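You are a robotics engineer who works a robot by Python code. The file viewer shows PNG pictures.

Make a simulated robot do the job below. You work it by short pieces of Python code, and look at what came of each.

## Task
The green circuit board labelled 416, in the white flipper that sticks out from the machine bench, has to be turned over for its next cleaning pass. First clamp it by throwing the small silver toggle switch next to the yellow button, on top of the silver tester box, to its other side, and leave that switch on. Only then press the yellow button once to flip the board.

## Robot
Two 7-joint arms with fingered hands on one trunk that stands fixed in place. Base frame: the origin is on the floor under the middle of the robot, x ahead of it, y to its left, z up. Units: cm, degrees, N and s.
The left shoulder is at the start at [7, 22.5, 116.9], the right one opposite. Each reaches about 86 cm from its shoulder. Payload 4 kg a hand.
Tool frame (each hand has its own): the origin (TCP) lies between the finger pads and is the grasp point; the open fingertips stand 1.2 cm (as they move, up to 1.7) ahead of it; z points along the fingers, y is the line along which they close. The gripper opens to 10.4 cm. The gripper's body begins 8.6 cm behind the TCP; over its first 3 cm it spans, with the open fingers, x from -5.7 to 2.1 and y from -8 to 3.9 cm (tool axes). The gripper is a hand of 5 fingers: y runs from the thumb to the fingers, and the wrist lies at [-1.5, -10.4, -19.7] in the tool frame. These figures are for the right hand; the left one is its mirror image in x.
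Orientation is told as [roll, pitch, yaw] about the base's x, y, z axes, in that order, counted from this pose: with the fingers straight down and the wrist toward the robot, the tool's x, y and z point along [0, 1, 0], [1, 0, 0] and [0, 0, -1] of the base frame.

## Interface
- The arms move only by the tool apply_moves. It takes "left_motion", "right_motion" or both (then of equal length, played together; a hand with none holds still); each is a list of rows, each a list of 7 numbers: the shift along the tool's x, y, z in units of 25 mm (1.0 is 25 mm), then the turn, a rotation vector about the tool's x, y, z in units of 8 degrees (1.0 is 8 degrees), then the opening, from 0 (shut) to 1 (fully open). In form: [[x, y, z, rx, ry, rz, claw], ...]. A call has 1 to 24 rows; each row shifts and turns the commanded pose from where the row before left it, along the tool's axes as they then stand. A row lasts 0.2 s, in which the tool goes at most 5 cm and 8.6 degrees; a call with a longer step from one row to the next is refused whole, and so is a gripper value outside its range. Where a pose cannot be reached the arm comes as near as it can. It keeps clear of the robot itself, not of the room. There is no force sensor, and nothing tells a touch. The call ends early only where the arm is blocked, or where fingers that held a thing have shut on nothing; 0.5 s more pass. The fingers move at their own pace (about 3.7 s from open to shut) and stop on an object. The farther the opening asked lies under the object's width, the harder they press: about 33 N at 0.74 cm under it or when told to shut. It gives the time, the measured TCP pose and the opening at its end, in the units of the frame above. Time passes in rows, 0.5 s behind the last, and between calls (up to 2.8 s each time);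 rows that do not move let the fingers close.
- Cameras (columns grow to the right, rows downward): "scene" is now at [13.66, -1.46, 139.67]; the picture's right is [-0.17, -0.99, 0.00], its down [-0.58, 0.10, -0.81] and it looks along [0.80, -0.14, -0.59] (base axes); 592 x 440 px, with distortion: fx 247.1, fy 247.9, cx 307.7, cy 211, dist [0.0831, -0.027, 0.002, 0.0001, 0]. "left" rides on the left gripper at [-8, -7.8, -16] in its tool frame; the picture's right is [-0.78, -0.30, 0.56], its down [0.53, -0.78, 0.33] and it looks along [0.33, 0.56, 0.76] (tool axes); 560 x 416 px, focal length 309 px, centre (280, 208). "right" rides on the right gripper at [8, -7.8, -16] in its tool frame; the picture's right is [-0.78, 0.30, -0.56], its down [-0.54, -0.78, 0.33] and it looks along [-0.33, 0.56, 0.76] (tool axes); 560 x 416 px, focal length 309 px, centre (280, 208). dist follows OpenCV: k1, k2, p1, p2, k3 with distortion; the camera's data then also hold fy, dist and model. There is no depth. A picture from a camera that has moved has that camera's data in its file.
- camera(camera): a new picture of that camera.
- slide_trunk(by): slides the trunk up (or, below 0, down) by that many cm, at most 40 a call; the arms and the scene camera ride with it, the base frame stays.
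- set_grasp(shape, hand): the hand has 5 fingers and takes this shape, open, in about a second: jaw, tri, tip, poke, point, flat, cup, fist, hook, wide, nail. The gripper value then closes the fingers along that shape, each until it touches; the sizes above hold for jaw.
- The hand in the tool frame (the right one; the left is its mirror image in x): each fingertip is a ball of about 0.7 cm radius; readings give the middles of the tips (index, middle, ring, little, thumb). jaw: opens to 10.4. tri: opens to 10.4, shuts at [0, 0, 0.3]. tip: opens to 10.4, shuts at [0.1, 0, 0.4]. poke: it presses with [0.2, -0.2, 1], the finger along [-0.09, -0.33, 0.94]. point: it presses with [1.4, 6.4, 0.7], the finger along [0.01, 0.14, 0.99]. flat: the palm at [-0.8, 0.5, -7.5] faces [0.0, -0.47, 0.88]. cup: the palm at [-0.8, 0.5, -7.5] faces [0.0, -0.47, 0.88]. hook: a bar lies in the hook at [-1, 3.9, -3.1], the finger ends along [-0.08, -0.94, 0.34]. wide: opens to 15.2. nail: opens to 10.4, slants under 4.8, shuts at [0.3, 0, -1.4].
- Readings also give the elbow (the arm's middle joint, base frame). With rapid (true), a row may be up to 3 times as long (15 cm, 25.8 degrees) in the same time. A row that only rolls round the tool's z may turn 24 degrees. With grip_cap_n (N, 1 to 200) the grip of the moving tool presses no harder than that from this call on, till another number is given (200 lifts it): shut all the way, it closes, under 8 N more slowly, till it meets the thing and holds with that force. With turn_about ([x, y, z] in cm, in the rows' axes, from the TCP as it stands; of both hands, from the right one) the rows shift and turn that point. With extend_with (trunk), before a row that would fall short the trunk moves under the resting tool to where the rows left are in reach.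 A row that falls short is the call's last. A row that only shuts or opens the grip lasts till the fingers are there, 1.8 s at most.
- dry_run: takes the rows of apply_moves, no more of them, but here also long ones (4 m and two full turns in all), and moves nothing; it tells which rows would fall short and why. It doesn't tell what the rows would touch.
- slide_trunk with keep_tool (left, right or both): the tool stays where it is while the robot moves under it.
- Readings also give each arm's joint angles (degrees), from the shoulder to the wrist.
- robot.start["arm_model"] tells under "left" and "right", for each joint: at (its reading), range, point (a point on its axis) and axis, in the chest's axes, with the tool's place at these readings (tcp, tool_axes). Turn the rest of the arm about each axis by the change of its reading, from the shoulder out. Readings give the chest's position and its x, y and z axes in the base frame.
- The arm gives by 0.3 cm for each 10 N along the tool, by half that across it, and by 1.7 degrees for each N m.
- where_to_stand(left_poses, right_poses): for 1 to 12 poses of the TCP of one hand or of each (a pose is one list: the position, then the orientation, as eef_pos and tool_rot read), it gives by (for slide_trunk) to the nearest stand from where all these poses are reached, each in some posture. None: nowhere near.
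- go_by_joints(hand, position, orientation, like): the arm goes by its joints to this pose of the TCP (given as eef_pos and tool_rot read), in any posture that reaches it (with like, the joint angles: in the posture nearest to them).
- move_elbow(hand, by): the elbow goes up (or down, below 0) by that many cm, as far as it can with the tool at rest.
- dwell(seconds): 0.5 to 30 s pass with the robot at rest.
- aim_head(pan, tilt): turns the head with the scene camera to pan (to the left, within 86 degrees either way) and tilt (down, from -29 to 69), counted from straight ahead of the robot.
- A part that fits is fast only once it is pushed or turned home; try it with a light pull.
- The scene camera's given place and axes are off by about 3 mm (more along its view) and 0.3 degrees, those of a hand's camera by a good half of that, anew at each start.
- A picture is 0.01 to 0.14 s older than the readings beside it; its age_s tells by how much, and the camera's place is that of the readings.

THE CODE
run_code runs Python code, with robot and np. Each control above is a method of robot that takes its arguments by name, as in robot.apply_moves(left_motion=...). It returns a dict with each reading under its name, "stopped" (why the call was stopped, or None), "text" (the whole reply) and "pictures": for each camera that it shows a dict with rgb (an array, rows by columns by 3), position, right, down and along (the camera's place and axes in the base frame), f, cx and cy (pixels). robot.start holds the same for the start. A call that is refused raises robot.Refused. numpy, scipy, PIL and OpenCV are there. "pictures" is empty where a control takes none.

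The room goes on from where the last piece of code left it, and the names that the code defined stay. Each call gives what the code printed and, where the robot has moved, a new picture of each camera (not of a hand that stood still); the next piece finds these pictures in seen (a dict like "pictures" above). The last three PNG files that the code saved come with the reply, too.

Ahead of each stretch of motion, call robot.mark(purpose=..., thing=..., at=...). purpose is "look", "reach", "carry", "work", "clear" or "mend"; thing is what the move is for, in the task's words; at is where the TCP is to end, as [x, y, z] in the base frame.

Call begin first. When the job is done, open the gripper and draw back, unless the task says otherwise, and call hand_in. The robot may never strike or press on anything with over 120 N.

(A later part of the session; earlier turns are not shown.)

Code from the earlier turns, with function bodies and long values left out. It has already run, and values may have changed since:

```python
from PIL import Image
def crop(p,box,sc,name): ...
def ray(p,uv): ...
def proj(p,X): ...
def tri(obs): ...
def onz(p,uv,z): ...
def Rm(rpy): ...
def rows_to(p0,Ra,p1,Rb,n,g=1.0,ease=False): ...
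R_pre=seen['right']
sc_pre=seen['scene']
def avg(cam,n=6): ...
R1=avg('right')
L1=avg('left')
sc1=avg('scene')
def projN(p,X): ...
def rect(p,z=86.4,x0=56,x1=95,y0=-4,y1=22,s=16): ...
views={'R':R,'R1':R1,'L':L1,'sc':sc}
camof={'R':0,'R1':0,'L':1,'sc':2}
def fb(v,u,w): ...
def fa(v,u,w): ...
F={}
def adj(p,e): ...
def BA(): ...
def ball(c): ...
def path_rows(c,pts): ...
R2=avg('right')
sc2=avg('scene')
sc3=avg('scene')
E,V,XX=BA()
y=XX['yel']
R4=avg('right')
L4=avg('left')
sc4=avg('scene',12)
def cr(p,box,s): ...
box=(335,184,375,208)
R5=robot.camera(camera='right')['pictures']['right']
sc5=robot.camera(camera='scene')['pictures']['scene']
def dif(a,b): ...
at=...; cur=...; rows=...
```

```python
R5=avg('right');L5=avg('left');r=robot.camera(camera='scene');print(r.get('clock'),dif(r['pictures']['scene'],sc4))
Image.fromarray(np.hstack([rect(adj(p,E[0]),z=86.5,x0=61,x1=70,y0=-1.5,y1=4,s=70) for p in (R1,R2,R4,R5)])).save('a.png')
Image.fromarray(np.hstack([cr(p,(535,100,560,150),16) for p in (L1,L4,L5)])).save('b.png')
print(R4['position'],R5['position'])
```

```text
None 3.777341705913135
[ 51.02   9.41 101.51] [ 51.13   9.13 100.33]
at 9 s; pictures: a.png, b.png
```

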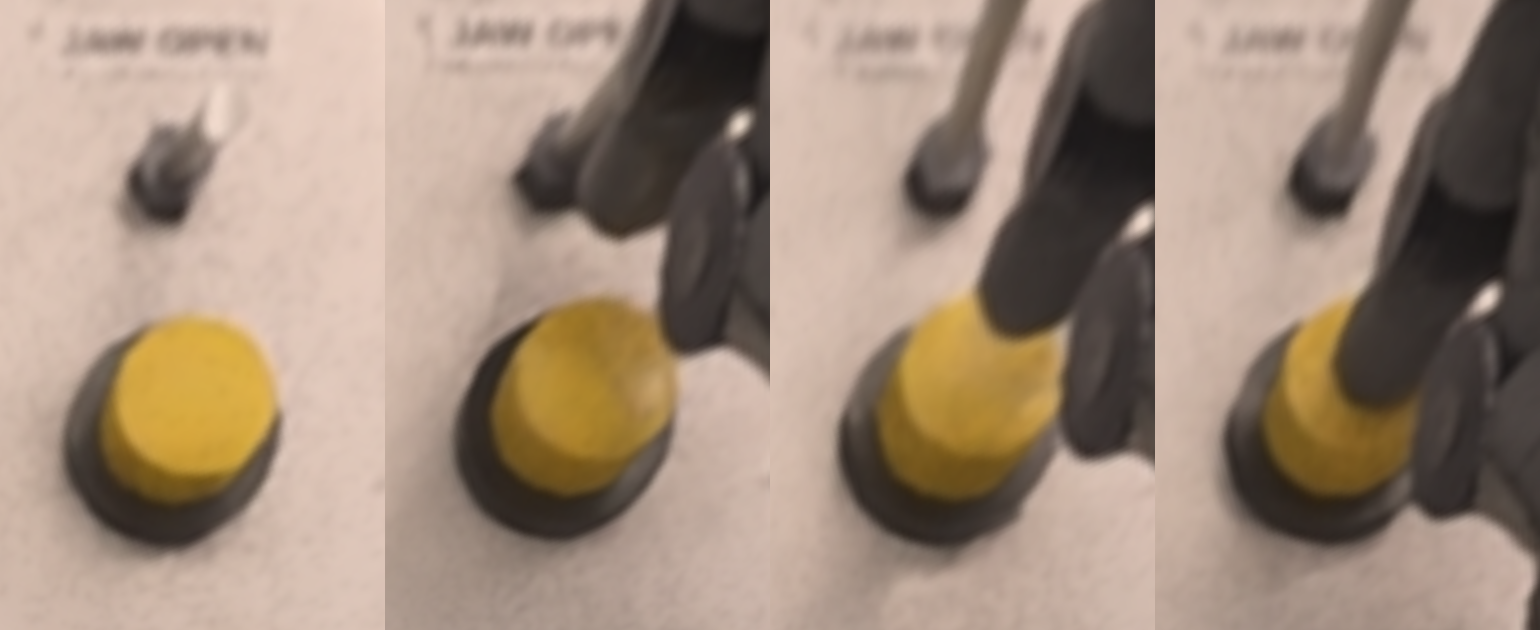

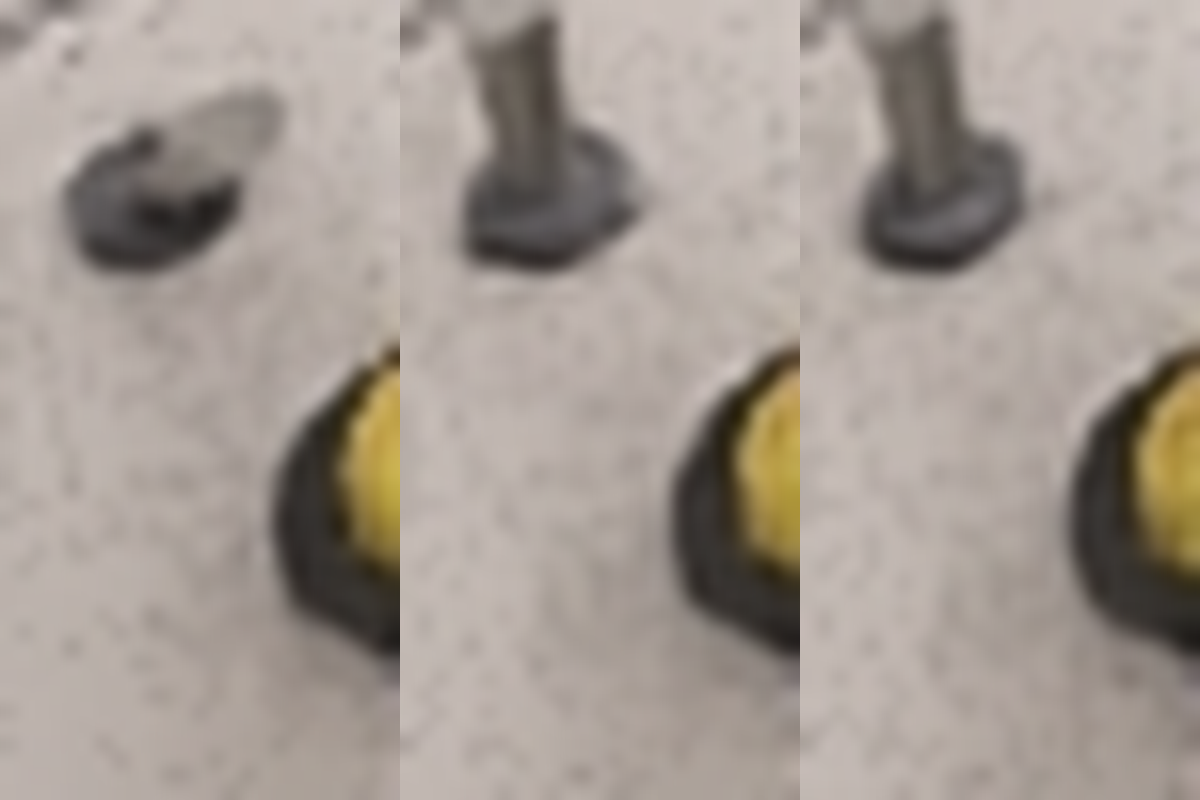

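```python
b=ball(cur)
rows,at=path_rows(cur,[b+[0,0.03,-0.28],b+[0,0.05,-0.52]])
robot.mark(purpose="work",thing="yellow button",at=at)
cur=robot.apply_moves(right_motion=rows)
print(cur['stopped'],cur['clock'],cur['right_eef_pos'],cur['right_tool_rot'],cur['right_fingertips'][0],ball(cur))
R6=robot.camera(camera='right')['pictures']['right'];sc6=robot.camera(camera='scene')['pictures']['scene']
print(dif(sc6,sc4))
def release():
    global cur
    b=ball(cur)
    rows,at=path_rows(cur,[b+[0,0,1.2],b+[-0.3,0,3.4],b+[-1.3,-0.5,6.4],b+[-2.8,-1.4,9.6],b+[-4.4,-2.4,12.6],b+[-5.6,-3.2,14.8],b+[-6.2,-3.6,16]])
    robot.mark(purpose="clear",thing="yellow button",at=at)
    cur=robot.apply_moves(right_motion=rows)
    print(cur['stopped'],cur['clock'],ball(cur))
if dif(sc6,sc4)>7: release()
crop(R6,(220,195,320,315),8,'a.png')
crop(sc6,(285,175,385,245),10,'b.png')
```

```text
None 9.6 [63.71, 1.2, 87.66] [0.3, -20.1, -0.1] [0.14, -0.04, 0.26] [63.76  1.34 87.4 ]
22.770015698587127
None 11.4 [ 57.86  -2.05 103.04]
at 11 s; pictures: scene, right, a.png, b.png
```

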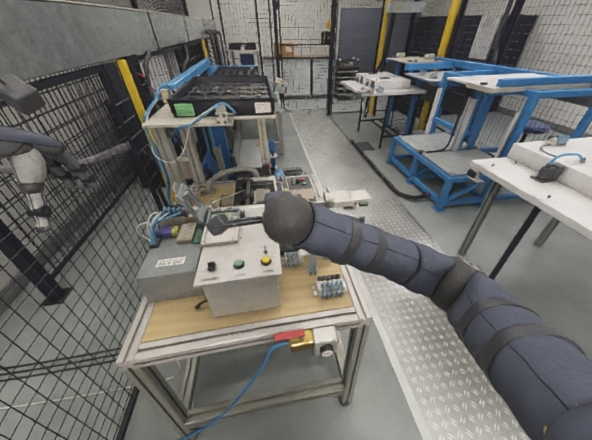

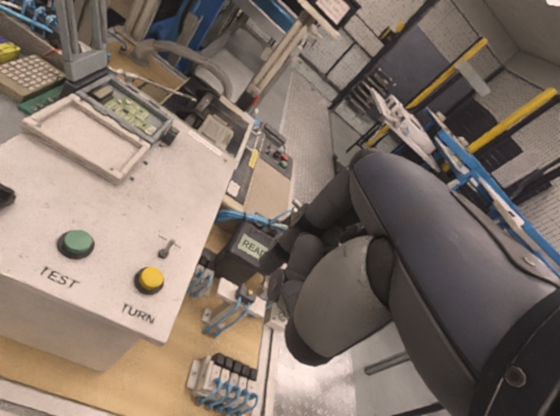

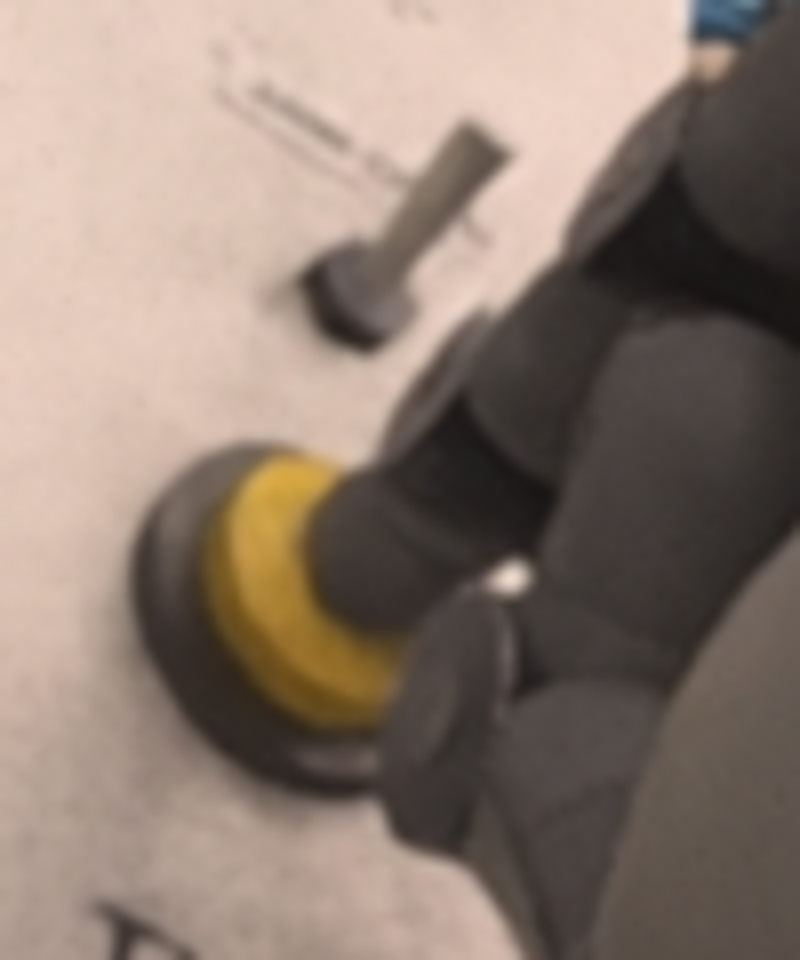

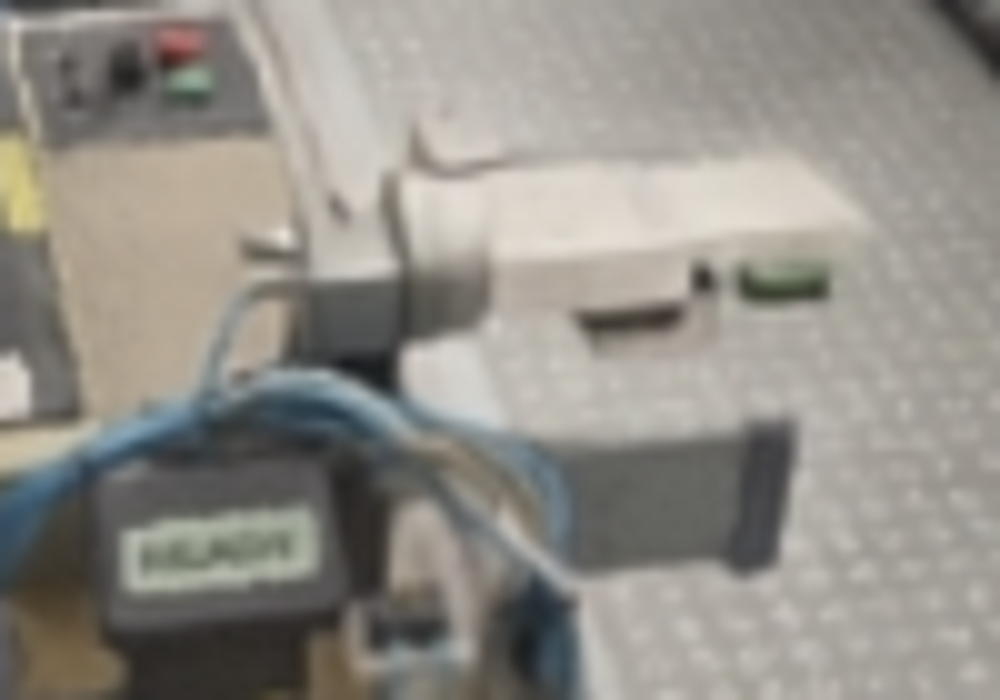

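```python
sc7=avg('scene');R7=avg('right');L7=avg('left')
Image.fromarray(np.vstack([cr(p,(320,180,385,215),12) for p in (sc4,sc6,sc7)])).save('a.png')
crop(R7,(40,200,220,340),5,'b.png')
crop(L7,(500,60,560,160),8,'c.png')
```

```text
at 11 s; pictures: a.png, b.png, c.png
```

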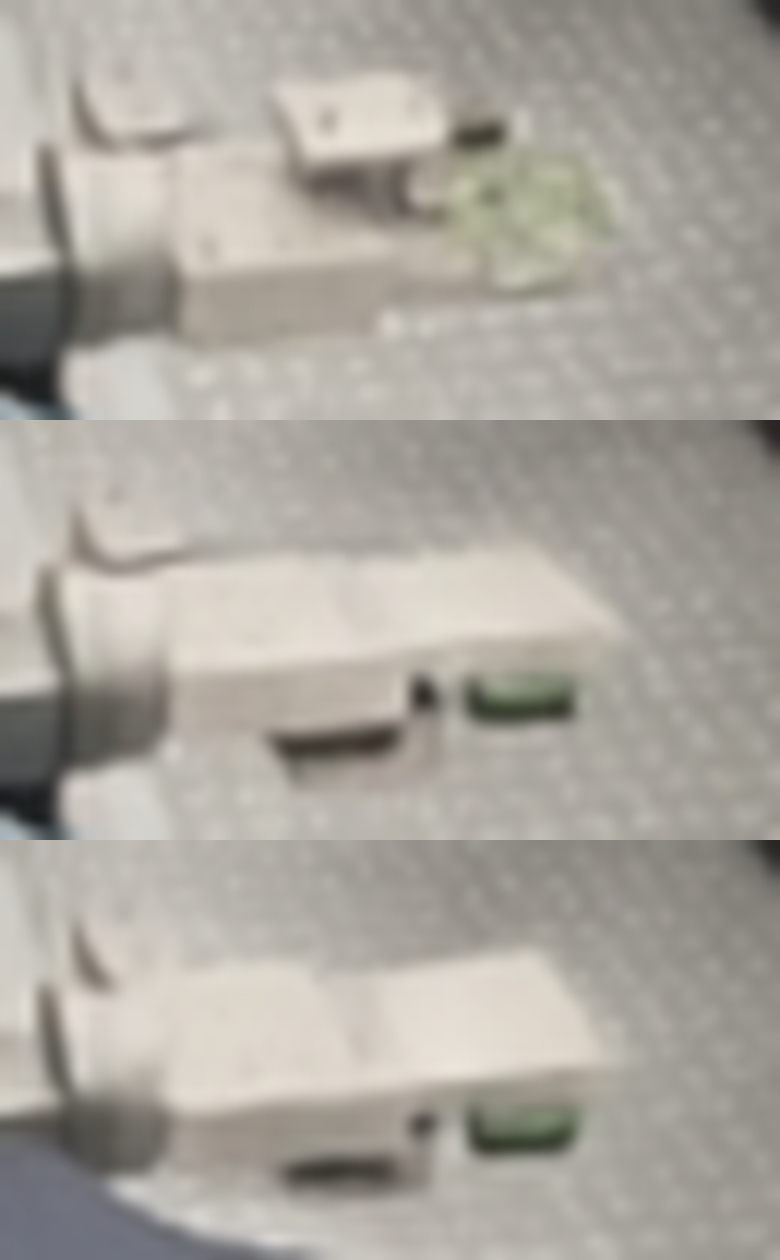

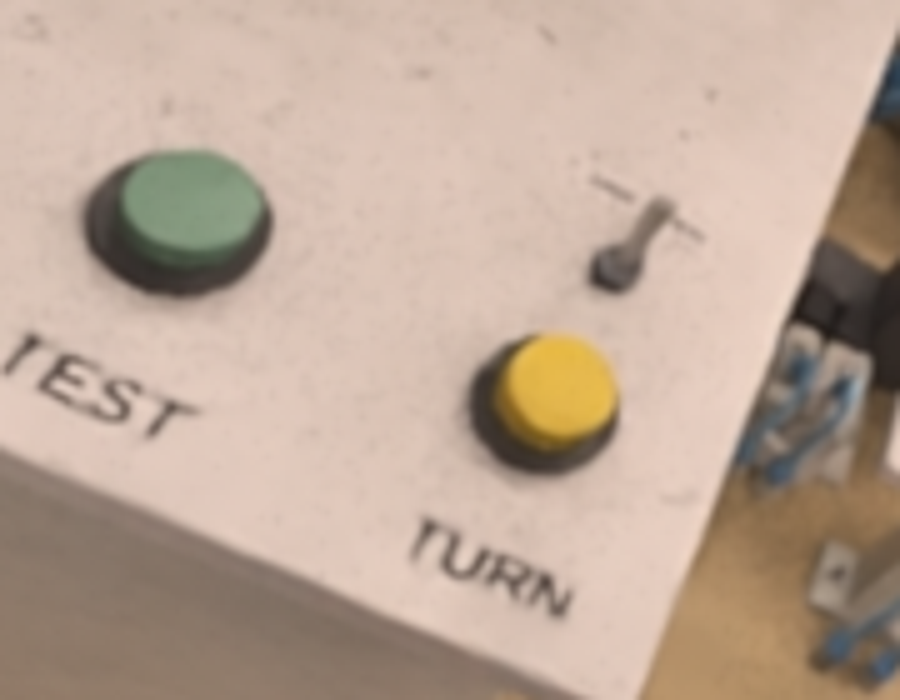

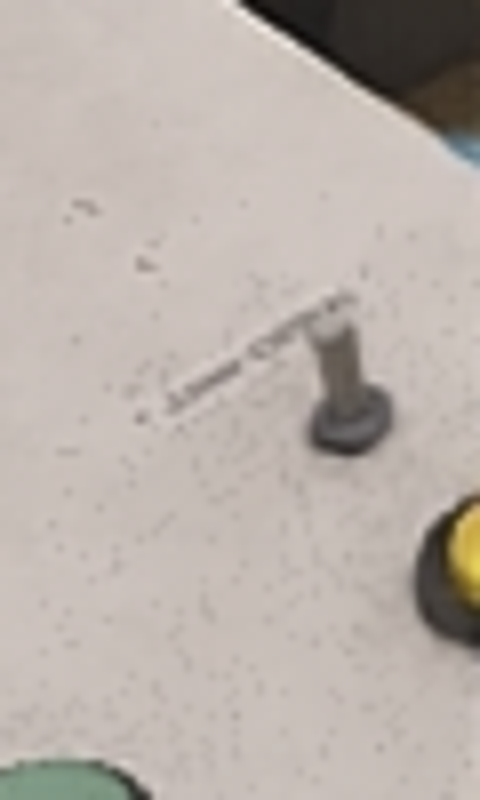

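```python
robot.mark(purpose="clear",thing="yellow button",at=cur['right_eef_pos'])
cur=robot.set_grasp(shape='jaw',hand='right')
print(cur['stopped'],cur['right_eef_pos'],cur['right_gripper_width'])
sc8=avg('scene')
Image.fromarray(np.vstack([cr(p,(320,180,385,215),12) for p in (sc7,sc8)])).save('a.png')
```

```text
None [57.67, -2.21, 103.15] 9.54
at 12 s; pictures: scene, right, a.png
```

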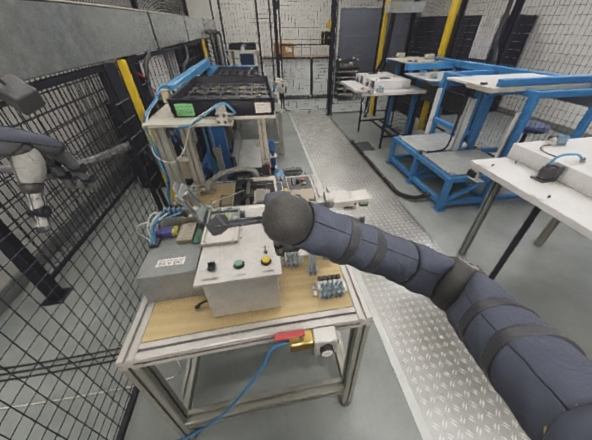

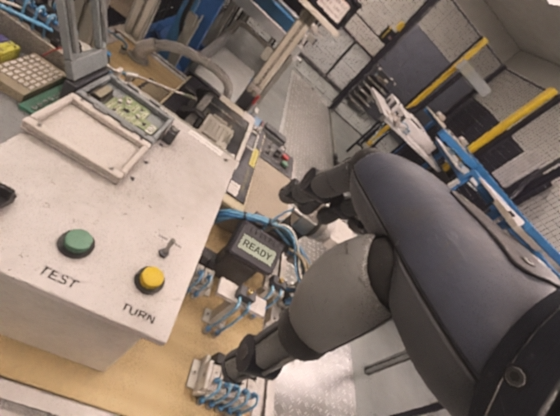

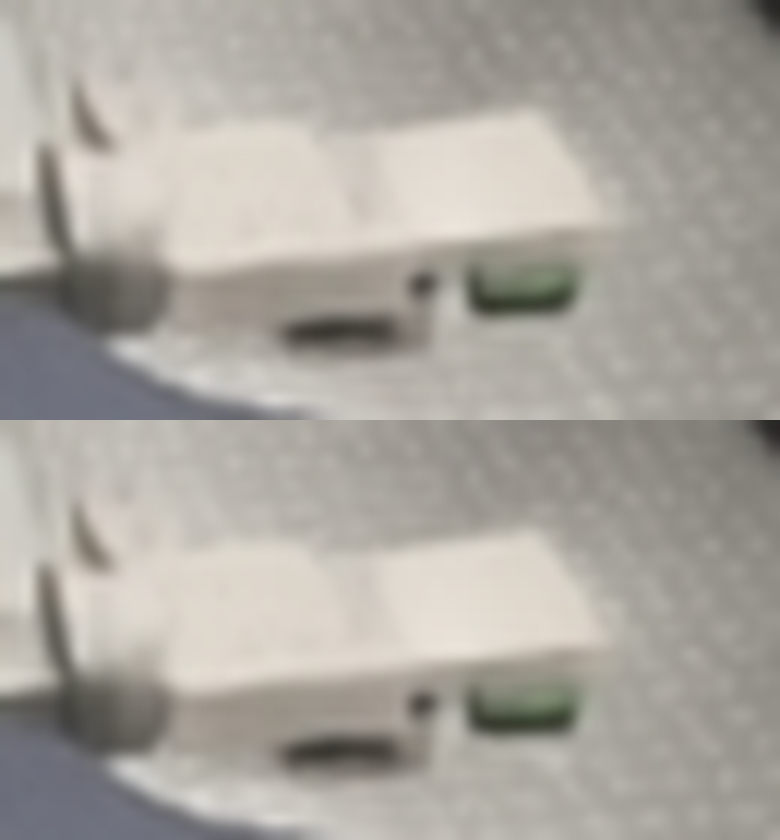

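Request:
hand_in()

```text
Handed in.
```

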